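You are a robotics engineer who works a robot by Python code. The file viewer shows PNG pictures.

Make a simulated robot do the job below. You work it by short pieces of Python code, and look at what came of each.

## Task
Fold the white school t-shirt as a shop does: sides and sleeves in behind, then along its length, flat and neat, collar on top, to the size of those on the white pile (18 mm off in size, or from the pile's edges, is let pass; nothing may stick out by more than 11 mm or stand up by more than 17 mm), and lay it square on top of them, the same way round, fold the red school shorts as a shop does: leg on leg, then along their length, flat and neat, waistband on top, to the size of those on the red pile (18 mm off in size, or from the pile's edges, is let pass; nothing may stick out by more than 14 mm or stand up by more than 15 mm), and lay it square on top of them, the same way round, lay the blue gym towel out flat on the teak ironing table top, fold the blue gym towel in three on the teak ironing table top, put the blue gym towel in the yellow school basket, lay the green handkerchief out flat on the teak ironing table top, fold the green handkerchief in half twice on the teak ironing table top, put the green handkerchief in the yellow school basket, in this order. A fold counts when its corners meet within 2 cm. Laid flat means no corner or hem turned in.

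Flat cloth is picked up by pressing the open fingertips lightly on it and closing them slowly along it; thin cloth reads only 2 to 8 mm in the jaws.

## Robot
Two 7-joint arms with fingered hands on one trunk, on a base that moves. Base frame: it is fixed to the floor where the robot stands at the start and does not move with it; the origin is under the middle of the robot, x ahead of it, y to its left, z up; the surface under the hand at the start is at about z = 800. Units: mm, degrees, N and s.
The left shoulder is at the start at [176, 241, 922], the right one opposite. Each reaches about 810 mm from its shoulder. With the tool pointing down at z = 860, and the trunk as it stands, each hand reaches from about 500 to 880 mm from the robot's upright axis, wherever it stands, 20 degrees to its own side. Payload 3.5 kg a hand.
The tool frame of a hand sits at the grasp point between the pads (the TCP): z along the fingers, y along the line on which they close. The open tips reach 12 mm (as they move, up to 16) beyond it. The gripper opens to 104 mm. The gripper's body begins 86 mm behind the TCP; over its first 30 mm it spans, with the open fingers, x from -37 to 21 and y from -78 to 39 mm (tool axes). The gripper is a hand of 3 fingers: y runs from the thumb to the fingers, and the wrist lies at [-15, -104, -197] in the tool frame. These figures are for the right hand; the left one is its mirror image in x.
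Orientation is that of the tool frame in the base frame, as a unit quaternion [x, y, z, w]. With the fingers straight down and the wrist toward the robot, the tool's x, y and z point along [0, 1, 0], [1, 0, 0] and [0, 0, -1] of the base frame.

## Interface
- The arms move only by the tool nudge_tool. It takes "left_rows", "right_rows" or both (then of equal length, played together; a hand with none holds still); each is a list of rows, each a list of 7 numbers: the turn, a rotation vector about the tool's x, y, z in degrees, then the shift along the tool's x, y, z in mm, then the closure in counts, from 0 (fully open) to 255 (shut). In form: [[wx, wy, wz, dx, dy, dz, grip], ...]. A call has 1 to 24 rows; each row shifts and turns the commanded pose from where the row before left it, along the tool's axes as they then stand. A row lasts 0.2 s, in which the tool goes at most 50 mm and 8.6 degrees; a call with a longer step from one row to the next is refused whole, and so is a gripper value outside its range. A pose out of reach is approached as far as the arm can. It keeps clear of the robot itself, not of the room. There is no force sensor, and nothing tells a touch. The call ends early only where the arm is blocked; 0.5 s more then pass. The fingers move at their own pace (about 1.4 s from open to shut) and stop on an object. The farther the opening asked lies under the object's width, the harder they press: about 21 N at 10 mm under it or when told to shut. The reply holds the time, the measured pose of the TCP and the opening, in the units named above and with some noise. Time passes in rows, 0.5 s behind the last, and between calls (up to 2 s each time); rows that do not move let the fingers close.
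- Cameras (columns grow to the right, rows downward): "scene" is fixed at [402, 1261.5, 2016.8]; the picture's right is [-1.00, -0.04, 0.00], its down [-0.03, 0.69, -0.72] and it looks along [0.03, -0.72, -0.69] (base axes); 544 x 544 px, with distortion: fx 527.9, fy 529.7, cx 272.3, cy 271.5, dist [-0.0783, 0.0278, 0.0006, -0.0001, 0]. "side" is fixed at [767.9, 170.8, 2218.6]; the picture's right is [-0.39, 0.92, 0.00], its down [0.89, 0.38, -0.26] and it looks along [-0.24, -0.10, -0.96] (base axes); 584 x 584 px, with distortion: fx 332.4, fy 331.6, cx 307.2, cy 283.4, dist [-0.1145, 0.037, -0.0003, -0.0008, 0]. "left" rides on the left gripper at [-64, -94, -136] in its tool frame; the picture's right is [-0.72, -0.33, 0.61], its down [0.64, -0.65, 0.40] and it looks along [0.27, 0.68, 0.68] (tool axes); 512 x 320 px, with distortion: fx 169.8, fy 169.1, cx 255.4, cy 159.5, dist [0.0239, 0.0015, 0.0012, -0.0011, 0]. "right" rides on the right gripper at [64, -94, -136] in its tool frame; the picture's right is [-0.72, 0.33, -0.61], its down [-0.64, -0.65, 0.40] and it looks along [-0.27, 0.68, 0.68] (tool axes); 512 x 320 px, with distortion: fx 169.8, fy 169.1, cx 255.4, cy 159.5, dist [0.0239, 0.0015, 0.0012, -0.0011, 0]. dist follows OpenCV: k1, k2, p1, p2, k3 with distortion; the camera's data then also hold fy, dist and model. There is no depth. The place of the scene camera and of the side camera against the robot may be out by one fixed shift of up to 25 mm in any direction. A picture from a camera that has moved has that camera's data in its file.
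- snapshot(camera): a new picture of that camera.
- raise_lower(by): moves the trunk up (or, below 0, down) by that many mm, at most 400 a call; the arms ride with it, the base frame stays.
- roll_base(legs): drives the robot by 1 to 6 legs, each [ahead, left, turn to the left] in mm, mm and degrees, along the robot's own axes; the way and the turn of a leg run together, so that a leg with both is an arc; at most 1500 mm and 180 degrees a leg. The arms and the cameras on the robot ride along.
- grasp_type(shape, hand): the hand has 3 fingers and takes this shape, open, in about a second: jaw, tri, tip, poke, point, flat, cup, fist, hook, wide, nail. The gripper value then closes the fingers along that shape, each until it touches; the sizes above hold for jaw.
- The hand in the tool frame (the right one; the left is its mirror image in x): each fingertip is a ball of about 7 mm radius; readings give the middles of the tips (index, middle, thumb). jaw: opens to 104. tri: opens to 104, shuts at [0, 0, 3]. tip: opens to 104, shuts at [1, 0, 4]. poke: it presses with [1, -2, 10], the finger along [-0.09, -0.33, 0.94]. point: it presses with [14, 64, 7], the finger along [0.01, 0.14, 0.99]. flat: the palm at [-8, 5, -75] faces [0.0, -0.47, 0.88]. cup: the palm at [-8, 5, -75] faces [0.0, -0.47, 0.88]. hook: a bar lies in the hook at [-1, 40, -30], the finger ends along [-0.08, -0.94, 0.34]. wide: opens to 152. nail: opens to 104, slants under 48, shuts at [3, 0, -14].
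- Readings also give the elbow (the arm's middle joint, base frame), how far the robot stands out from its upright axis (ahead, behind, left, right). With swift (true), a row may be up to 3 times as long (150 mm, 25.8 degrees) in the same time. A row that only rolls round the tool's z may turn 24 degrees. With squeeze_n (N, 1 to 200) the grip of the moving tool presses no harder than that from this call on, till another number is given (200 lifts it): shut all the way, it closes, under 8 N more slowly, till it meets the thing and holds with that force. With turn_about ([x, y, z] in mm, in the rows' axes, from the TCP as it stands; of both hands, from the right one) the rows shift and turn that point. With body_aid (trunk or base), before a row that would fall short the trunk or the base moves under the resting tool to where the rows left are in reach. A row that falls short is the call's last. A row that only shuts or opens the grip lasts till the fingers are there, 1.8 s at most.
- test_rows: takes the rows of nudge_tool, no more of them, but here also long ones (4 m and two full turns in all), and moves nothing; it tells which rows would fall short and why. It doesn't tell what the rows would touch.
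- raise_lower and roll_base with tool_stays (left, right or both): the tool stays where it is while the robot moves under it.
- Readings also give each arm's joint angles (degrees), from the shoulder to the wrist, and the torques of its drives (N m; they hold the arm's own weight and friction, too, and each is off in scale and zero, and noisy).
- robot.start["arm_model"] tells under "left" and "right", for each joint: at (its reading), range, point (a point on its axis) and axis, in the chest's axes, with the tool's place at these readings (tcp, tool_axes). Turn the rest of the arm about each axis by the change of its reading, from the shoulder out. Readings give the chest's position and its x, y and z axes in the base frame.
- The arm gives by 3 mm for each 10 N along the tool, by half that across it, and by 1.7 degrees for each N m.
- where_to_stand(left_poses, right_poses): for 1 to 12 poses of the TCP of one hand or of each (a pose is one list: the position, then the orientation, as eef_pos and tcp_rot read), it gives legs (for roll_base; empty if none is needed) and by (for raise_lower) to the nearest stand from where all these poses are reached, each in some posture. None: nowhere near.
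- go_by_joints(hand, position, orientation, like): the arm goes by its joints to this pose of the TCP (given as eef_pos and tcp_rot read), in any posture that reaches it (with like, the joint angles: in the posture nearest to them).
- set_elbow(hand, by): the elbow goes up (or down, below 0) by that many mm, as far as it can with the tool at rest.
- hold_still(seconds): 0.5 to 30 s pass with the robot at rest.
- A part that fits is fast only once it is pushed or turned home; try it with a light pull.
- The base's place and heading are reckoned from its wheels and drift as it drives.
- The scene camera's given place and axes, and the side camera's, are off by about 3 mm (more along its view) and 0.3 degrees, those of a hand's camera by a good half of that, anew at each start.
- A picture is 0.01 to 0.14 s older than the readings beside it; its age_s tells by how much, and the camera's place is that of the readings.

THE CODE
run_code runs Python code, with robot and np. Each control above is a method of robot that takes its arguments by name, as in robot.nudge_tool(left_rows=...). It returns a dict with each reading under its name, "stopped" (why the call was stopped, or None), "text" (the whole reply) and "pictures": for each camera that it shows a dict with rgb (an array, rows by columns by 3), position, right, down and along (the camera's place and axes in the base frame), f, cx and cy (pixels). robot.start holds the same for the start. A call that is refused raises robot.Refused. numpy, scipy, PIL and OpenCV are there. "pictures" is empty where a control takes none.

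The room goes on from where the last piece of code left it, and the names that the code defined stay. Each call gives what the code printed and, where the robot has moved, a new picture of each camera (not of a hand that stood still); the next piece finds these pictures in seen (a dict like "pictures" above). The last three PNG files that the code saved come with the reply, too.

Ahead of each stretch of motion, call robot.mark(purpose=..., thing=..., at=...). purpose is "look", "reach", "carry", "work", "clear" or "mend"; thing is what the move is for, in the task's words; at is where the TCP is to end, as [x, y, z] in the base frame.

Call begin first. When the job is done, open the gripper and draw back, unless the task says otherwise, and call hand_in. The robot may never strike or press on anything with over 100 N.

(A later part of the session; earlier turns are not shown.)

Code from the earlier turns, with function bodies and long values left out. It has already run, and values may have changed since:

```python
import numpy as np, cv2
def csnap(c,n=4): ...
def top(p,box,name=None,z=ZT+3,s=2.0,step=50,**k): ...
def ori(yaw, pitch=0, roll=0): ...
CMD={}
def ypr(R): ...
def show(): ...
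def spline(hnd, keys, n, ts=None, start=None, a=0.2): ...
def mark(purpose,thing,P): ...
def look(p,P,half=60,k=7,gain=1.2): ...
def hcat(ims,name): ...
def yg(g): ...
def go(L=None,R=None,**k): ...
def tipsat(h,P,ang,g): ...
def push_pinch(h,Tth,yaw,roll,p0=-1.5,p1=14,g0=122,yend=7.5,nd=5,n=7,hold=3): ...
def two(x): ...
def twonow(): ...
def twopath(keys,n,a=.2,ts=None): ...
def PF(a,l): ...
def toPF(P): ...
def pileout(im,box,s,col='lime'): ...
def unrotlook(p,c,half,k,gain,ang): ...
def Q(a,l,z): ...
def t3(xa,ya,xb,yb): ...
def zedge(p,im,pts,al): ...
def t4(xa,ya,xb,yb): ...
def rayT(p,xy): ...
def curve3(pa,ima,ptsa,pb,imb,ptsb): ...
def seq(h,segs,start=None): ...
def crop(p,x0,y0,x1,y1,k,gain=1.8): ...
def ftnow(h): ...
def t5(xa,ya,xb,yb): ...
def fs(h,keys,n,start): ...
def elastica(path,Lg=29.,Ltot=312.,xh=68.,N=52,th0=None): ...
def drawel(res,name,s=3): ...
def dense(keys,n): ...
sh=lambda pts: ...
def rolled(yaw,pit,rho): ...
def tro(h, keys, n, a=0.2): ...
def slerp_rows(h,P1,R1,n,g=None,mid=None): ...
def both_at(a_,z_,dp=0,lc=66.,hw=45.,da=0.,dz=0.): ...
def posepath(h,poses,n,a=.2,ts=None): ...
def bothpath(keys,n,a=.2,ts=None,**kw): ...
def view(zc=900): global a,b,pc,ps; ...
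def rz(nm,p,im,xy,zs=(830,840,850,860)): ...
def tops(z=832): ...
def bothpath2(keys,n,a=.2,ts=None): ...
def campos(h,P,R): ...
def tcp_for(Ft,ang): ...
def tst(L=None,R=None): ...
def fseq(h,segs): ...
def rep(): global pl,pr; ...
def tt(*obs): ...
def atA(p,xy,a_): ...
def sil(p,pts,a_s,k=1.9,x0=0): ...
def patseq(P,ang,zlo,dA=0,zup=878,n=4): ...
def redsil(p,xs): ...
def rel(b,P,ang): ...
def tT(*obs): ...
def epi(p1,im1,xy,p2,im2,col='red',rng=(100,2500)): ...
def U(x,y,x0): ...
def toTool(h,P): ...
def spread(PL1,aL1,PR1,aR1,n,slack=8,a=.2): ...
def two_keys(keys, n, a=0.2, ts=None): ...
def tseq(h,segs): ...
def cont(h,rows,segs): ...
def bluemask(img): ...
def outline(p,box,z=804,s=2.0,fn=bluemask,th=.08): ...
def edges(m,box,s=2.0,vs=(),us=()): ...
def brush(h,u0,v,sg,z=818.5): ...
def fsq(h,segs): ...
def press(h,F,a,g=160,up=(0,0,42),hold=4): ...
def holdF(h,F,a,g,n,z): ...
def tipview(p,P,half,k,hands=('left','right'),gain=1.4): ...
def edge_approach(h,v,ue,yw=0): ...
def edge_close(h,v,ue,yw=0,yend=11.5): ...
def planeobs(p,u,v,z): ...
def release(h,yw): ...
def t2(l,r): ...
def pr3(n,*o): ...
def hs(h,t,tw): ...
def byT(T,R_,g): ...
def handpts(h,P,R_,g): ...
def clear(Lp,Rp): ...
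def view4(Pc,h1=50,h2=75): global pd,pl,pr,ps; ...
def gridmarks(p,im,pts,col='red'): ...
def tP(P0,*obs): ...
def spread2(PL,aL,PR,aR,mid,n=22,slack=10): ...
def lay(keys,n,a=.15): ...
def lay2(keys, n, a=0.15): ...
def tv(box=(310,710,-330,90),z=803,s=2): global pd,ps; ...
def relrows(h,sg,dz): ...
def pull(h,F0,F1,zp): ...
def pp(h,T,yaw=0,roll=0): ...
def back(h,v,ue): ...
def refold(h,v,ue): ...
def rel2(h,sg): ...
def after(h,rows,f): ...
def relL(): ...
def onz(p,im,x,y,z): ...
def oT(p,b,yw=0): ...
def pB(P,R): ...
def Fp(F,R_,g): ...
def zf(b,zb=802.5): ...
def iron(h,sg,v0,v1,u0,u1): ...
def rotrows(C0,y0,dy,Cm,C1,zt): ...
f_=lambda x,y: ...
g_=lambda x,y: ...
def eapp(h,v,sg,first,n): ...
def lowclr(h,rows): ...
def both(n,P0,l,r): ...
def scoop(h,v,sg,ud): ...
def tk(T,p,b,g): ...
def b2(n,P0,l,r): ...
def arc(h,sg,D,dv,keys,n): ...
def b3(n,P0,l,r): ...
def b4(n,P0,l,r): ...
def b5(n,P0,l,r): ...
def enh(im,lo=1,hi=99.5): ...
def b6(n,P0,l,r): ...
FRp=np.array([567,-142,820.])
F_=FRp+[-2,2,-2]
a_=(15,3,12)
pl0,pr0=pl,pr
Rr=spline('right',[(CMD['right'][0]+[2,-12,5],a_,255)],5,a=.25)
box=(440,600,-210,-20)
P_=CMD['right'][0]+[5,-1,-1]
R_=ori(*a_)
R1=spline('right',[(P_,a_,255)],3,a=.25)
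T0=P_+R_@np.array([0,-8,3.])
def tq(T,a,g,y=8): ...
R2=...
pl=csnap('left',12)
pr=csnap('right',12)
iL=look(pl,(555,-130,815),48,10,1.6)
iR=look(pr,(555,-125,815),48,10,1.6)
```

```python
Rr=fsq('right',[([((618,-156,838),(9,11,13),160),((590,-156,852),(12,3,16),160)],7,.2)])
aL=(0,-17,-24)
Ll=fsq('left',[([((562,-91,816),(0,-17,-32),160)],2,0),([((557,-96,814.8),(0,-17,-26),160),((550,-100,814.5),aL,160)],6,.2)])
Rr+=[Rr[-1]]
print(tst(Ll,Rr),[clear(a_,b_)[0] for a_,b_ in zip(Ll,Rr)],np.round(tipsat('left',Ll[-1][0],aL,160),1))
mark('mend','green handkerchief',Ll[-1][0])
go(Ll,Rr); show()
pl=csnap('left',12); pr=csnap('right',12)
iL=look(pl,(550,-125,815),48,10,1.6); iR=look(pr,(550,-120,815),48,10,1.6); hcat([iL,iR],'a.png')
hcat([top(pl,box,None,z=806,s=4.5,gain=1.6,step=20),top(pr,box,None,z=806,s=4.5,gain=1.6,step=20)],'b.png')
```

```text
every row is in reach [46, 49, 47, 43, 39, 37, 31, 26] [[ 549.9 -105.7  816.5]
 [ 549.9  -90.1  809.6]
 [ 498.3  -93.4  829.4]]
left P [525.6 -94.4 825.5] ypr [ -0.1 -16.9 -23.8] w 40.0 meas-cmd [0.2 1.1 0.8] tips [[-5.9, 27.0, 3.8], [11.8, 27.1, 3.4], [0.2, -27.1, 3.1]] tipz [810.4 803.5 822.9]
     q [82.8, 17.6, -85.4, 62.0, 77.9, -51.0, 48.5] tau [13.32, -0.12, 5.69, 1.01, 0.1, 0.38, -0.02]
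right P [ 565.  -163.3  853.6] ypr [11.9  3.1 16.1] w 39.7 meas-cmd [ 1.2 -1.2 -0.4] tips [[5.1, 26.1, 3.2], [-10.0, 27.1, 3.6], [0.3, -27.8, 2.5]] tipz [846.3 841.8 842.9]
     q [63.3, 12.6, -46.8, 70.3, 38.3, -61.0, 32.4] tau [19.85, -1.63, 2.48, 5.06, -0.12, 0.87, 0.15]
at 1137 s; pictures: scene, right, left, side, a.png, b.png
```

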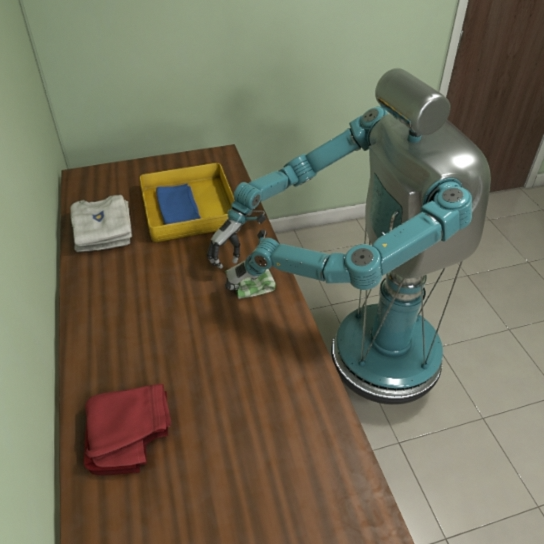

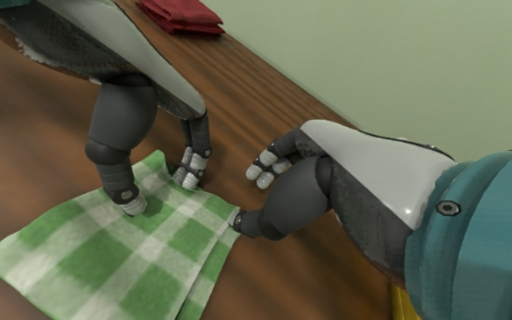

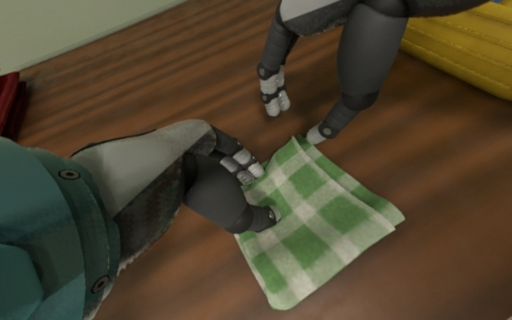

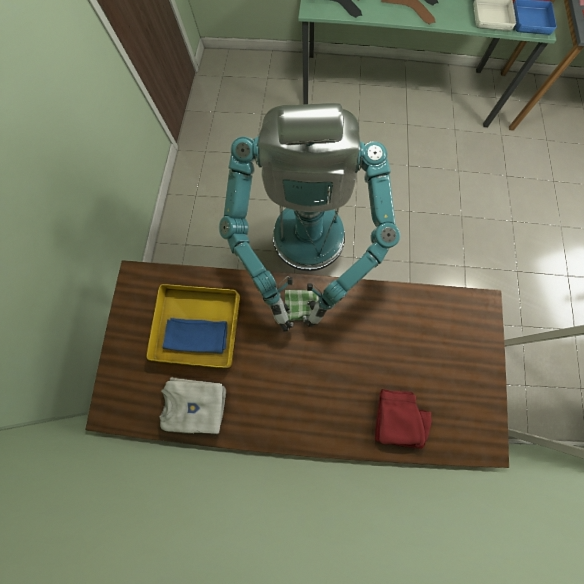

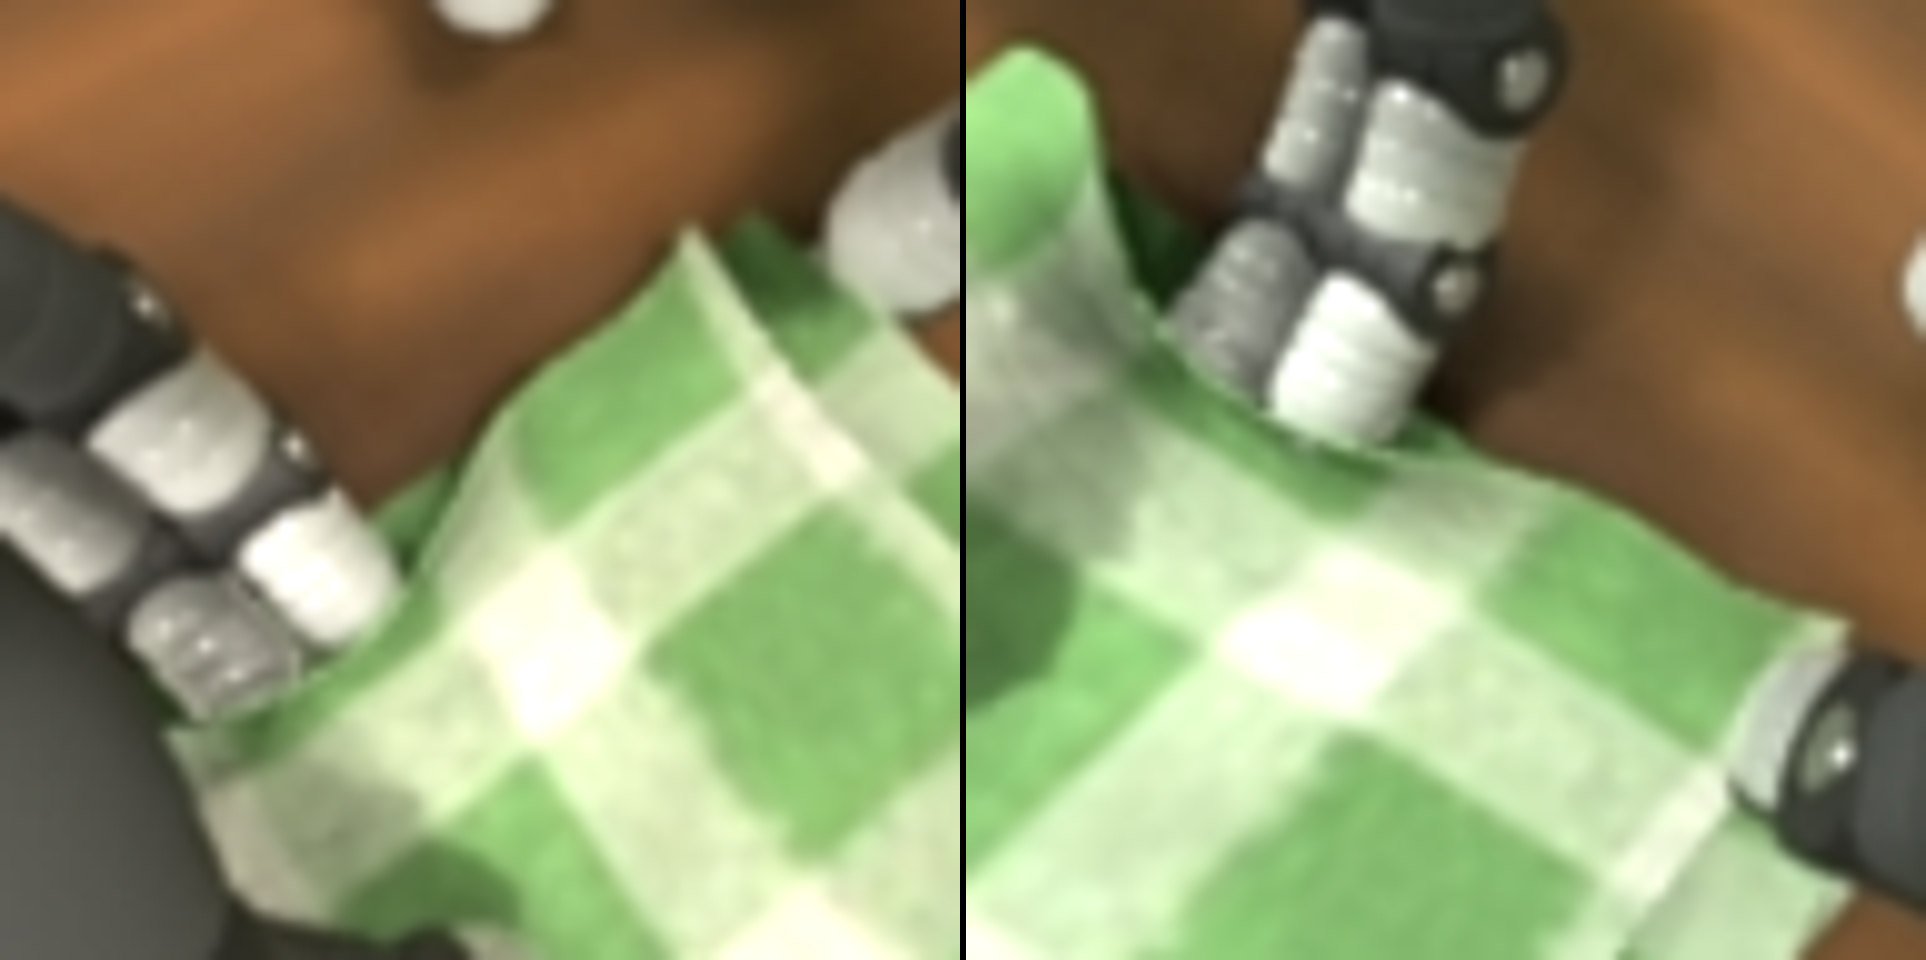

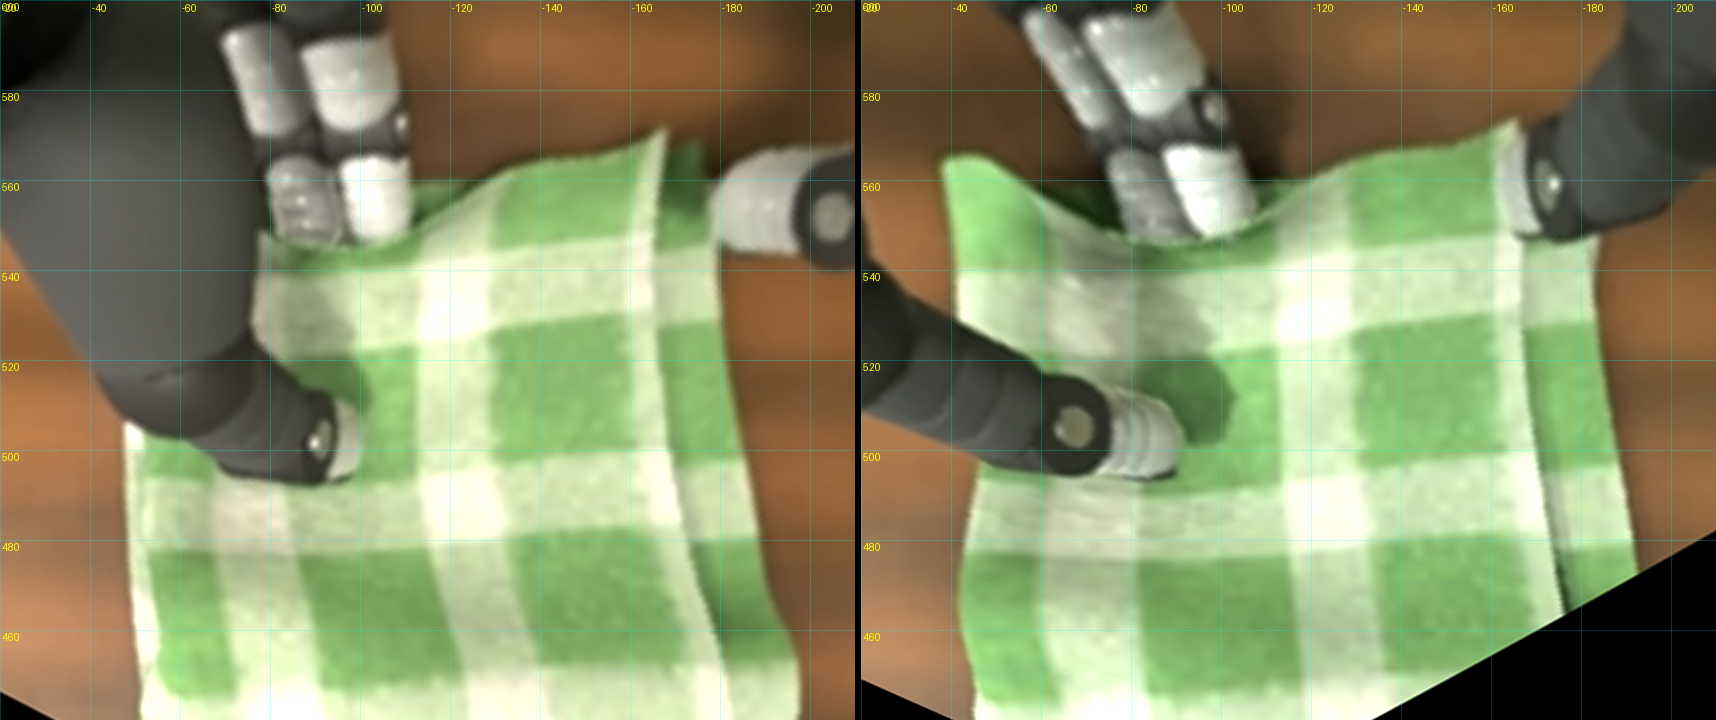

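```python
Ll=fsq('left',[([((553,-100,819),aL,160),((568,-99,824),(0,-15,-24),160),((580,-85,846),(0,-8,-22),160),((578,-60,866),(0,0,-20),160)],9,.15)])
Rr=fsq('right',[([((585,-185,866),(8,3,16),160)],9,.2)])
mark('clear','green handkerchief',Ll[-1][0])
go(Ll,Rr); show()
pl=csnap('left',16); pr=csnap('right',16)
iL=look(pl,(540,-130,810),60,8,1.5); iR=look(pr,(540,-130,810),60,8,1.5); hcat([iL,iR],'a.png')
box=(410,600,-220,-20)
hcat([top(pl,box,None,z=804,s=4.5,gain=1.5,step=20),top(pr,box,None,z=804,s=4.5,gain=1.5,step=20)],'b.png')
ps=csnap('scene',12); pd=csnap('side',12)
hcat([top(pd,box,None,z=806,s=4.5,gain=1.4,step=20),top(ps,box,None,z=806,s=4.5,gain=1.4,step=20)],'c.png')
```

```text
left P [550.4 -57.  869.9] ypr [ -0.1   0.2 -20.1] w 40.1 meas-cmd [-0.8  1.8  0.6] tips [[-5.9, 27.0, 3.8], [11.8, 27.1, 3.4], [0.2, -27.1, 3.1]] tipz [861.4 855.7 859.8]
     q [86.9, 26.9, -89.5, 79.9, 53.7, -48.2, 72.0] tau [14.0, 0.69, 6.16, 0.85, -0.24, 0.43, -0.03]
right P [ 557.9 -190.8  865.6] ypr [ 7.9  2.9 15.9] w 39.7 meas-cmd [-0.5 -1.5 -2.4] tips [[5.1, 26.1, 3.2], [-10.0, 27.1, 3.6], [0.3, -27.8, 2.5]] tipz [858.2 853.7 855. ]
     q [62.0, 16.5, -45.3, 76.8, 36.3, -65.0, 37.0] tau [20.6, -0.85, 2.58, 4.82, -0.1, 0.84, 0.13]
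at 1139 s; pictures: scene, right, left, side, a.png, b.png, c.png
```

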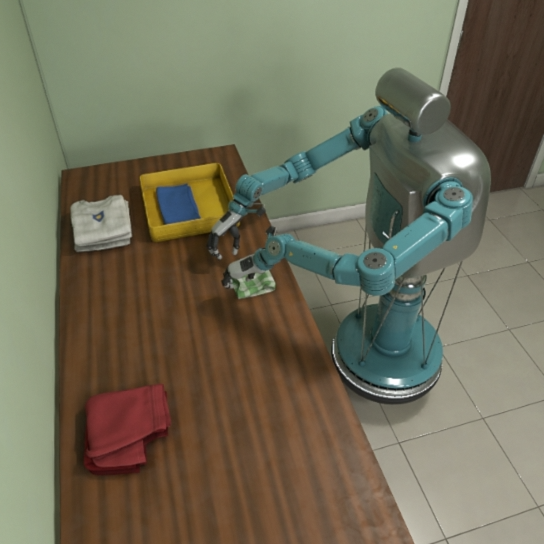

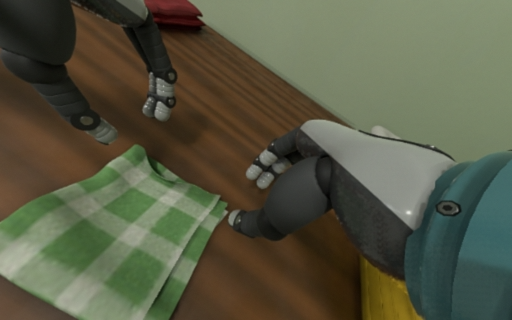

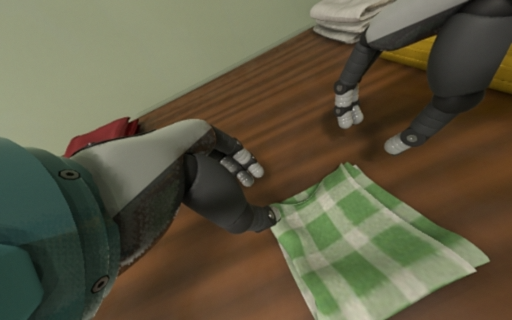

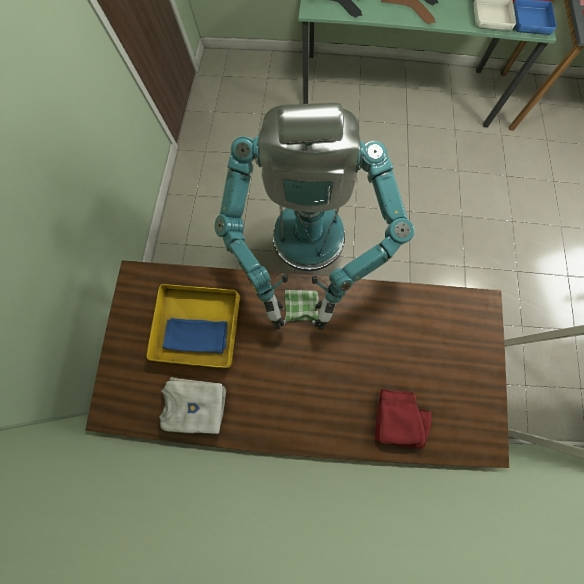

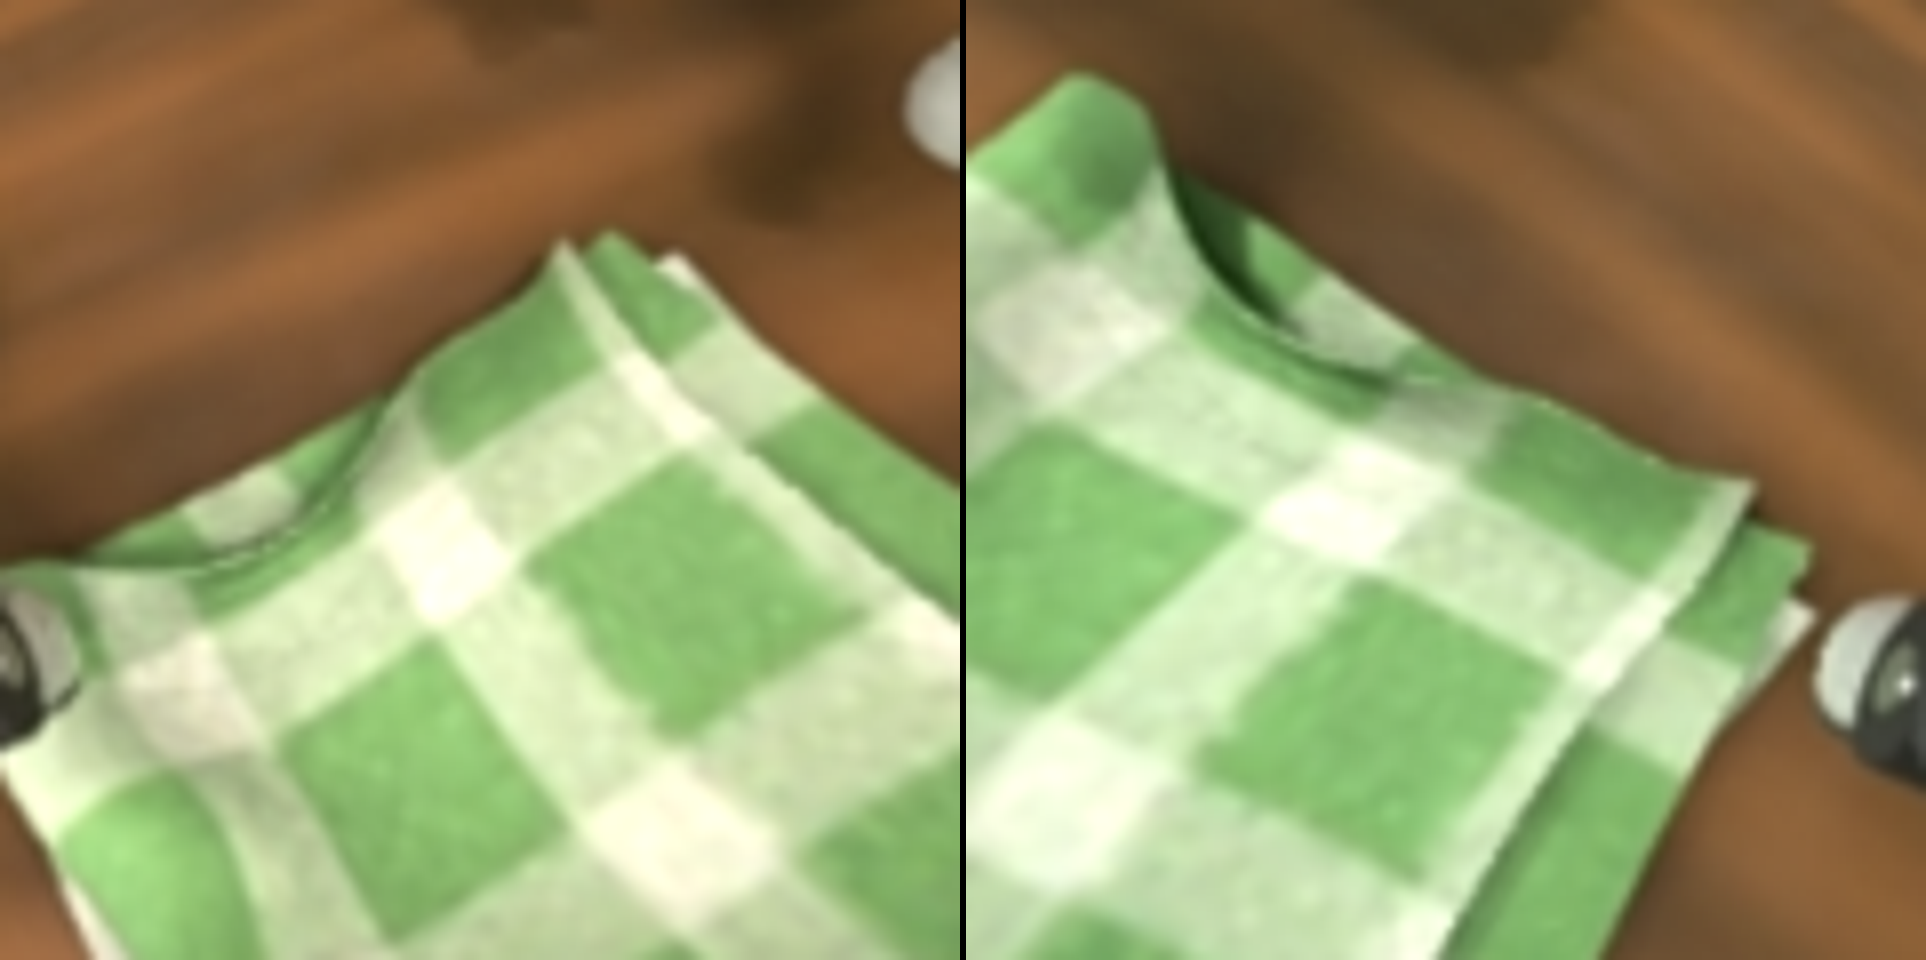

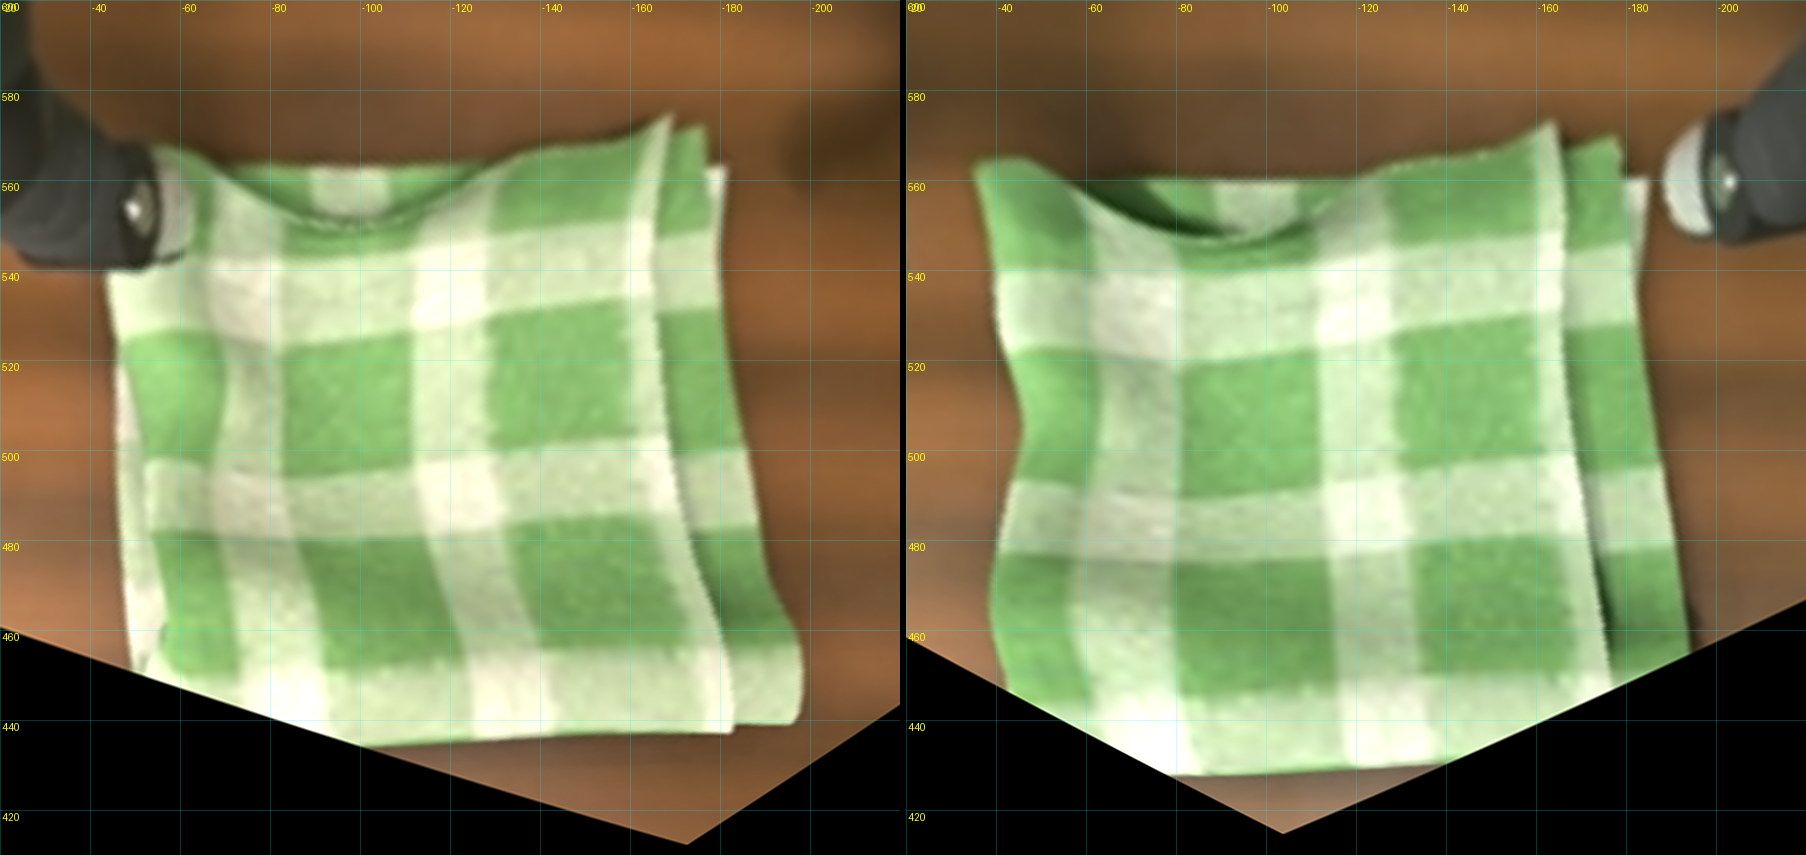

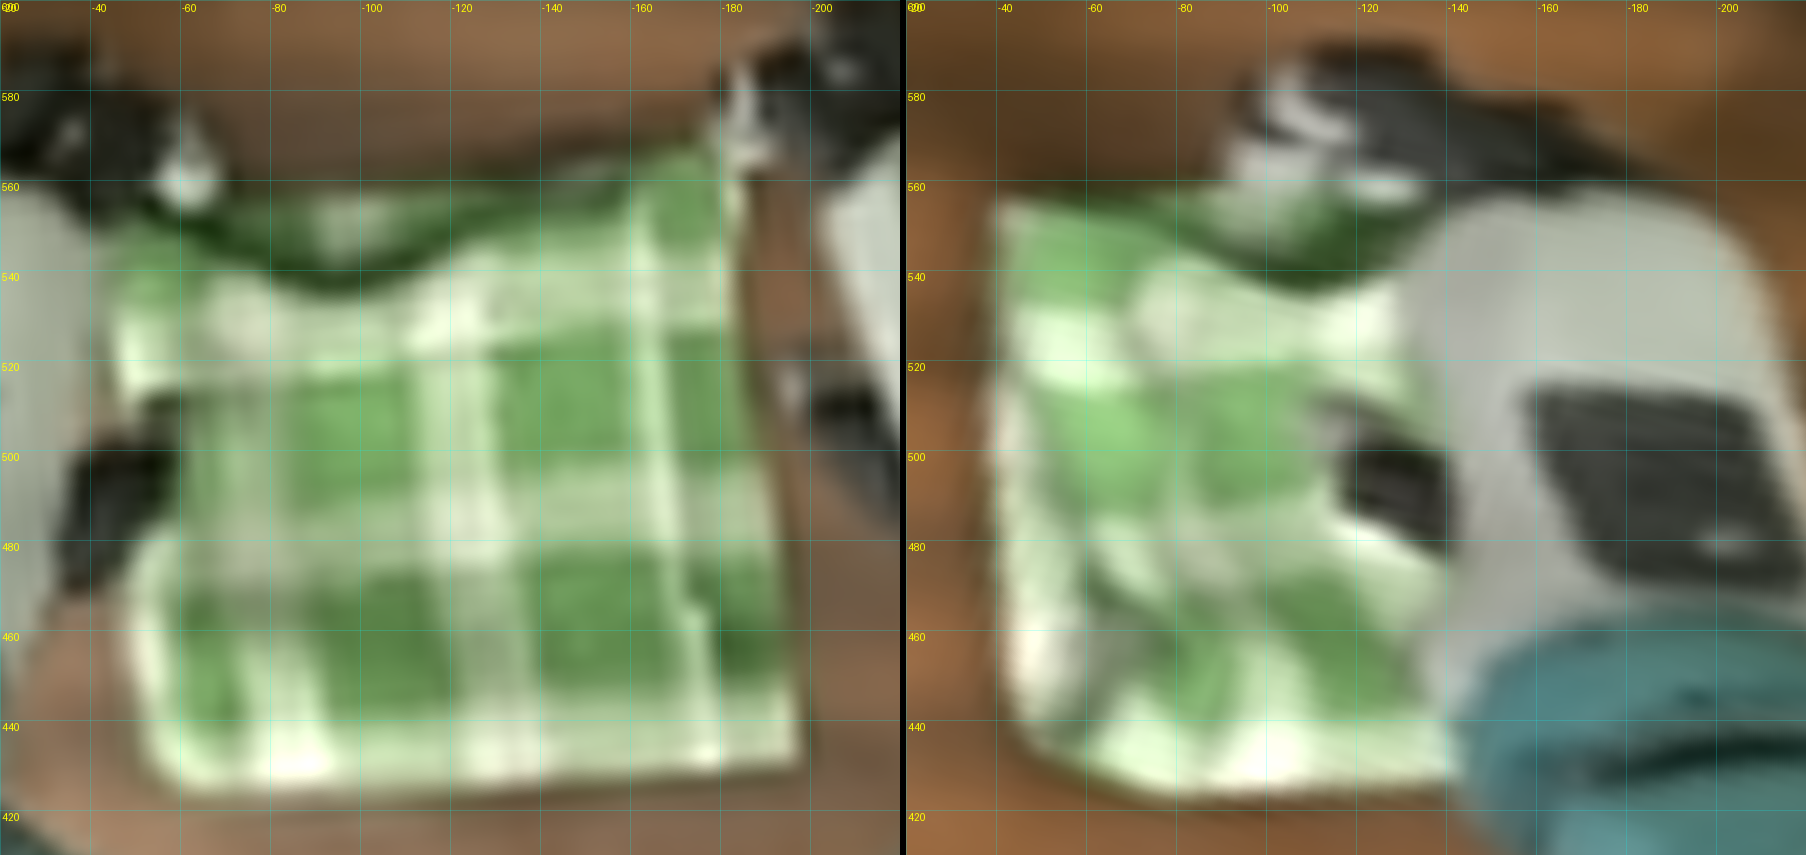

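```python
A=b5('BL',(570,-165,815),(564,238),(1755,482)); B=b5('TL',(568,-177,808),(610,230),(1812,545)); C=b5('BR',(562,-183,801),(680,255),(1816,612))
print(np.linalg.norm(A-B),np.linalg.norm(A-C),np.linalg.norm(B-C))
b5('S5R end',(560,-128,820),(415,372),(1515,392)); b5('S5L end',(550,-112,822),(365,455),(1400,385)); b5('S4R end',(550,-80,822),(190,570),(1215,285)); b5('S4L end',(555,-62,826),(85,568),(1168,170))
b5('T1far hem',(548,-164,808),(655,362),(1675,608)); b5('T1far S5R',(544,-128,806),(445,470),(1465,470))
```

```text
BL (array([ 568.1, -164.4,  814.3]), np.float64(0.5))
TL (array([ 573.1, -177.7,  800.1]), np.float64(0.7))
BR (array([ 565.2, -184.8,  796.7]), np.float64(0.5))
20.08805615284858 27.098523945041673 11.152578177264655
S5R end (array([ 553.6, -128.6,  822.3]), np.float64(1.3))
S5L end (array([ 546. , -115.2,  819.8]), np.float64(1.8))
S4R end (array([544.1, -84.1, 815.7]), np.float64(1.8))
S4L end (array([548.8, -70.1, 824.9]), np.float64(1.0))
T1far hem (array([ 548.6, -166.1,  802.3]), np.float64(0.1))
T1far S5R (array([ 546.4, -127.7,  805.2]), np.float64(0.5))
at 1139 s; pictures: none, as the robot has not moved
```

```python
aR=(12,2,12); aL=(0,-17,-33); FRp=np.array([555,-150,818.]); FLp=np.array([555,-100,812.5])
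Rr=fsq('right',[([((580,-160,840),(10,3,14),160),((576,-151,819),aR,160),(FRp,aR,165)],12,.15)])
Ll=fsq('left',[([((566,-90,846),(0,-10,-30),160),((558,-99,828),aL,160),(FLp,aL,160)],8,.2)]); Ll+=[Ll[-1]]*4
R2=[(FRp-ori(*aR)@np.array([0,max(5,yg(g)),3.5]),ori(*aR),g) for g in(185,205,225,245,255,255,255)]
print(tst(Ll+[Ll[-1]]*7,Rr+R2),[clear(a_,b_)[0] for a_,b_ in zip(Ll+[Ll[-1]]*7,Rr+R2)],np.round(tipsat('left',Ll[-1][0],aL,160)).tolist())
```

```text
every row is in reach [61, 57, 54, 53, 44, 36, 32, 30, 27, 25, 23, 23, 23, 23, 23, 24, 24, 24, 24] [[555.0, -105.0, 815.0], [555.0, -91.0, 806.0], [503.0, -91.0, 826.0]]
at 1139 s; pictures: scene, side
```

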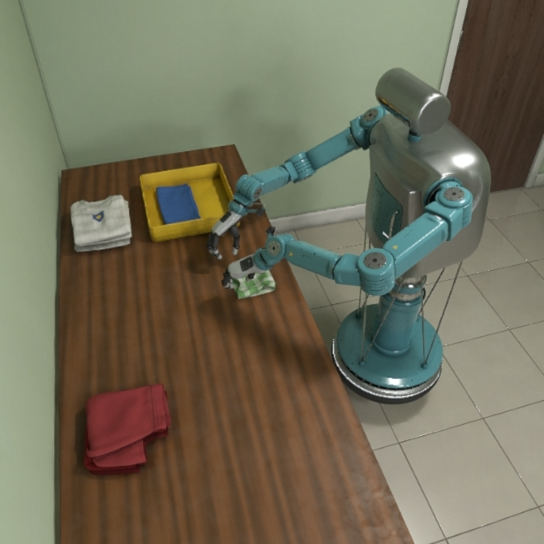

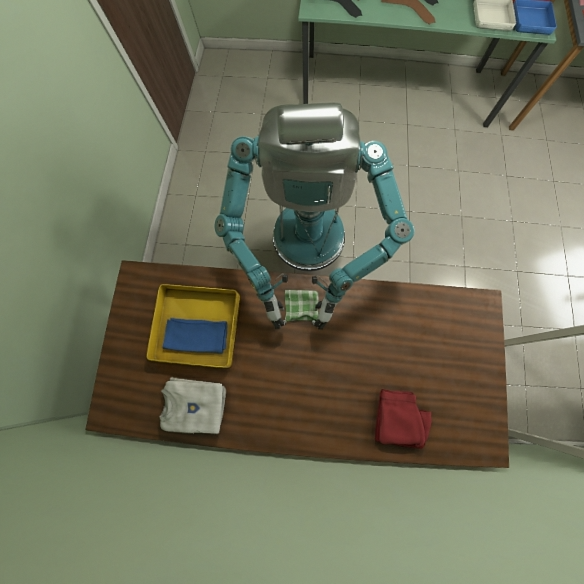

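```python
FRp=np.array([555,-147,817.]); FLp=np.array([555,-96,812.5])
Rr=fsq('right',[([((580,-158,840),(10,3,14),160),((577,-148,818),aR,160),(FRp,aR,165)],13,.15)])
Ll=fsq('left',[([((566,-86,846),(0,-10,-30),160),((558,-95,828),aL,160),(FLp,aL,160)],8,.2)])
mark('mend','green handkerchief',Rr[-1][0])
go(Ll,Rr); show()
pl=csnap('left',12); pr=csnap('right',12)
iL=look(pl,(545,-130,815),48,10,1.6); iR=look(pr,(545,-125,815),48,10,1.6); hcat([iL,iR],'a.png')
```

```text
left P [531.7 -87.2 824.7] ypr [ -0.  -16.8 -33.2] w 39.9 meas-cmd [1.3 2.7 2.8] tips [[-5.9, 27.0, 3.8], [11.5, 26.2, 4.0], [0.2, -27.1, 3.1]] tipz [811.4 801.9 821.7]
     q [78.9, 20.4, -81.5, 59.9, 86.8, -44.9, 38.8] tau [11.37, 0.82, 4.07, 1.12, -0.15, -0.05, -0.04]
right P [ 530.9 -153.5  817.9] ypr [11.9  2.  12.2] w 37.0 meas-cmd [ 1.  -0.6 -1.6] tips [[6.5, 24.9, 4.2], [-11.5, 25.9, 2.6], [0.2, -26.0, 3.3]] tipz [809.  806.8 806.8]
     q [58.1, 12.9, -49.7, 76.6, 30.8, -63.1, 37.2] tau [19.57, -1.69, 2.58, 4.99, -0.08, 0.8, 0.07]
at 1142 s; pictures: scene, right, left, side, a.png
```

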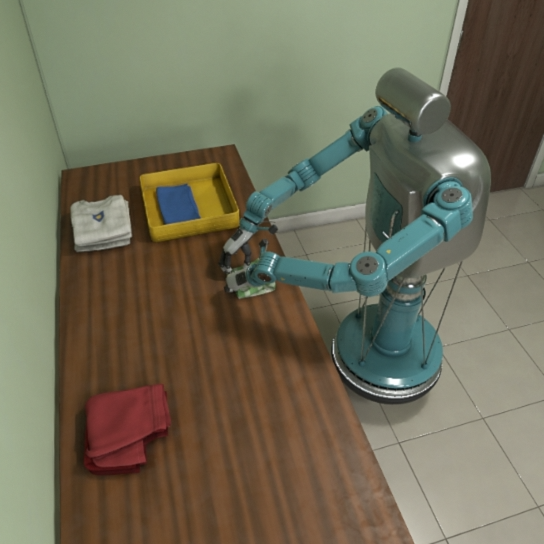

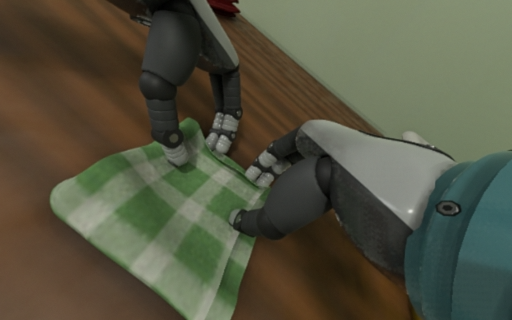

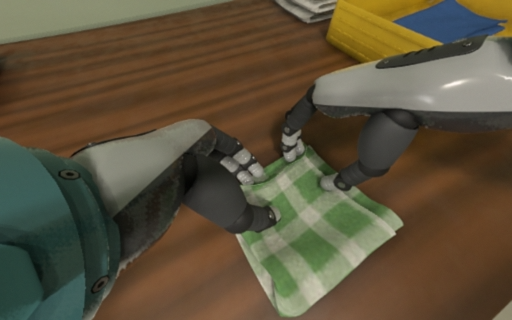

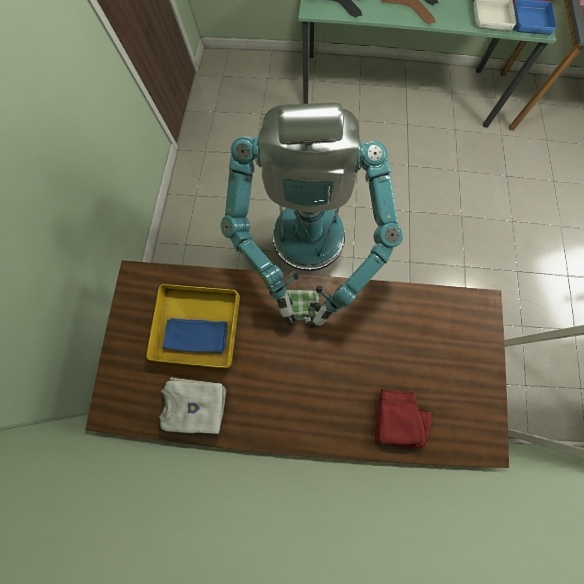

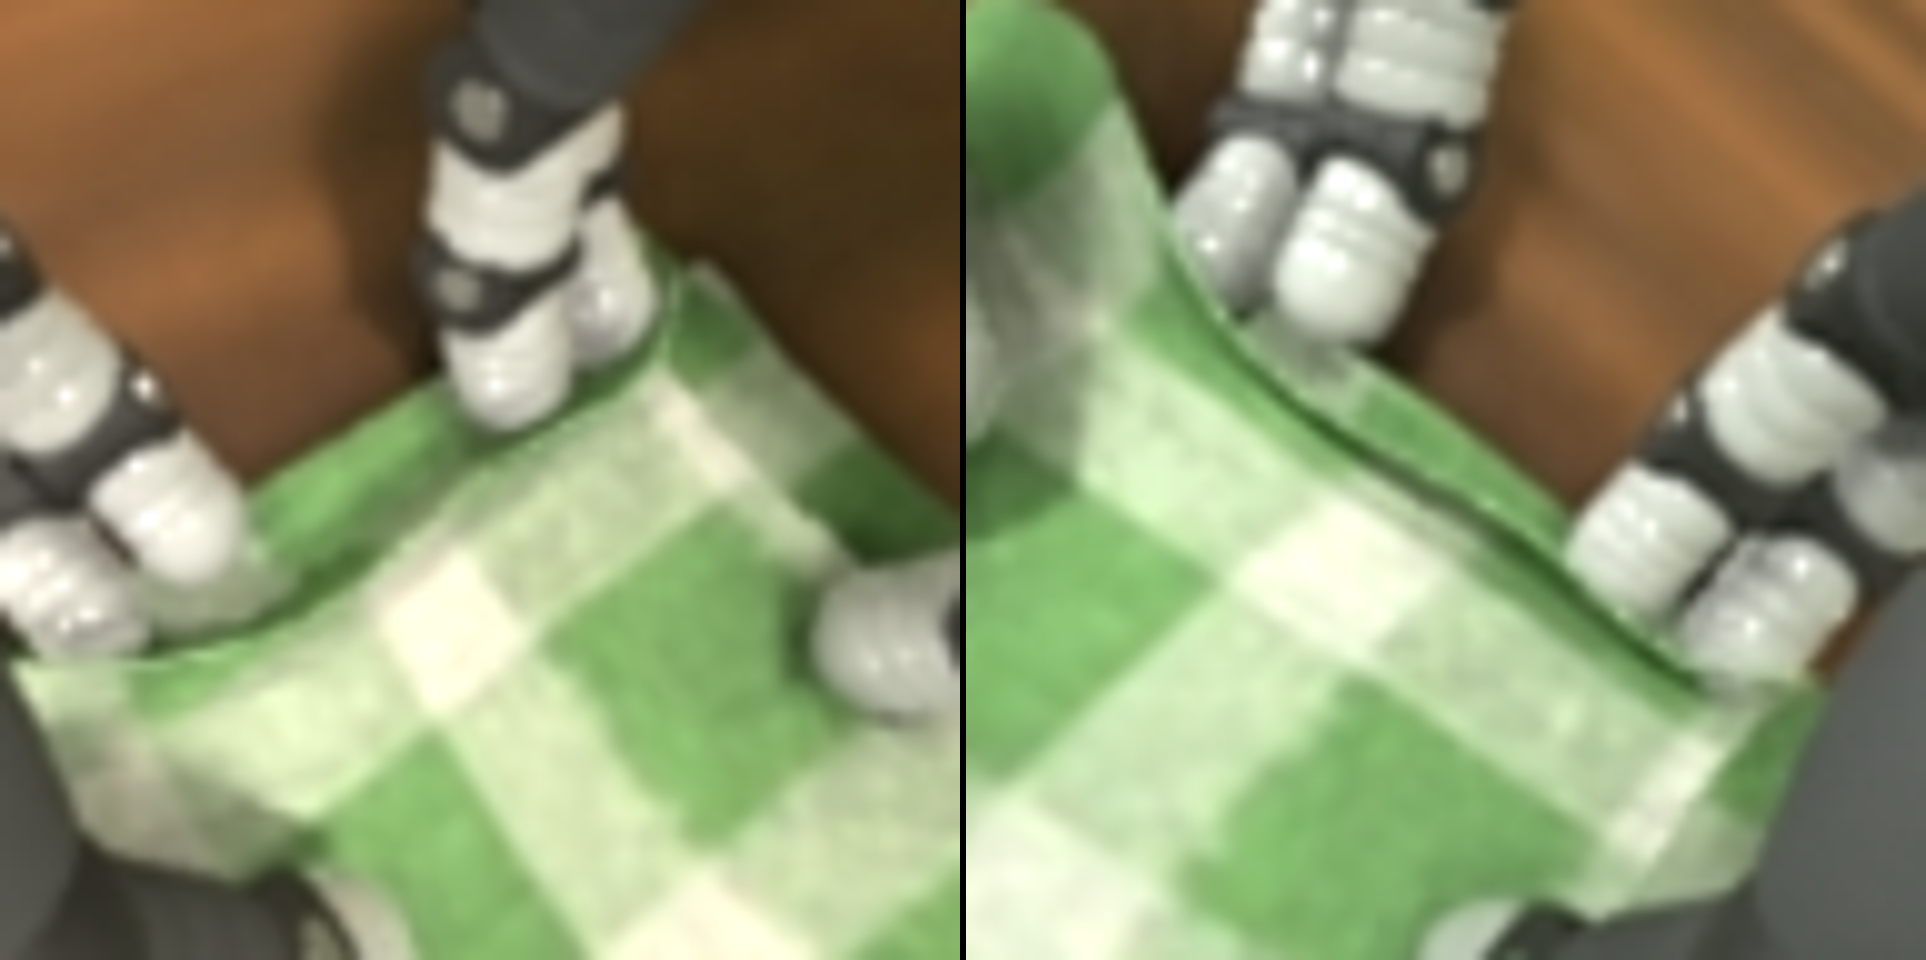

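```python
a_=(12,-1,12); F_=FRp+[-1,0,1]
R2=[(F_-ori(*a_)@np.array([0,max(5,yg(g)),3.5]),ori(*a_),g) for g in(180,200,220,240,255,255,255,255)]
R3=after('right',R2,lambda: spline('right',[(R2[-1][0]+[0,-4,3],a_,255),(R2[-1][0]+[0,-17,4],a_,255)],7,a=.2))
mark('work','green handkerchief',R3[-1][0])
go(None,R2+R3); show()
pl=csnap('left',12); pr=csnap('right',12)
iL=look(pl,(545,-135,815),48,10,1.6); iR=look(pr,(545,-130,815),48,10,1.6); hcat([iL,iR],'a.png')
hcat([top(pl,box,None,z=804,s=4.5,gain=1.5,step=20),top(pr,box,None,z=804,s=4.5,gain=1.5,step=20)],'b.png')
```

```text
left P [531.1 -87.2 825. ] ypr [ -0.  -16.9 -33.1] w 40.4 meas-cmd [0.7 2.7 3.1] tips [[-5.9, 27.0, 3.8], [10.4, 27.0, 3.6], [0.2, -27.1, 3.1]] tipz [811.6 802.9 822. ]
     q [78.9, 20.5, -81.5, 60.0, 86.8, -45.0, 38.9] tau [11.41, 1.05, 4.17, 0.55, -0.24, 0.11, -0.01]
right P [ 546.4 -166.   825.5] ypr [12.  -0.9 12.1] w 0.0 meas-cmd [ 0.   0.4 -0.1] tips [[7.5, 3.5, 3.9], [-11.2, -0.4, 3.7], [-0.4, -5.8, 3.3]] tipz [816.2 812.5 815.3]
     q [61.8, 11.8, -48.4, 69.7, 36.1, -64.1, 31.5] tau [19.81, -1.25, 2.46, 4.98, -0.1, 0.73, 0.14]
at 1145 s; pictures: scene, right, side, a.png, b.png
```

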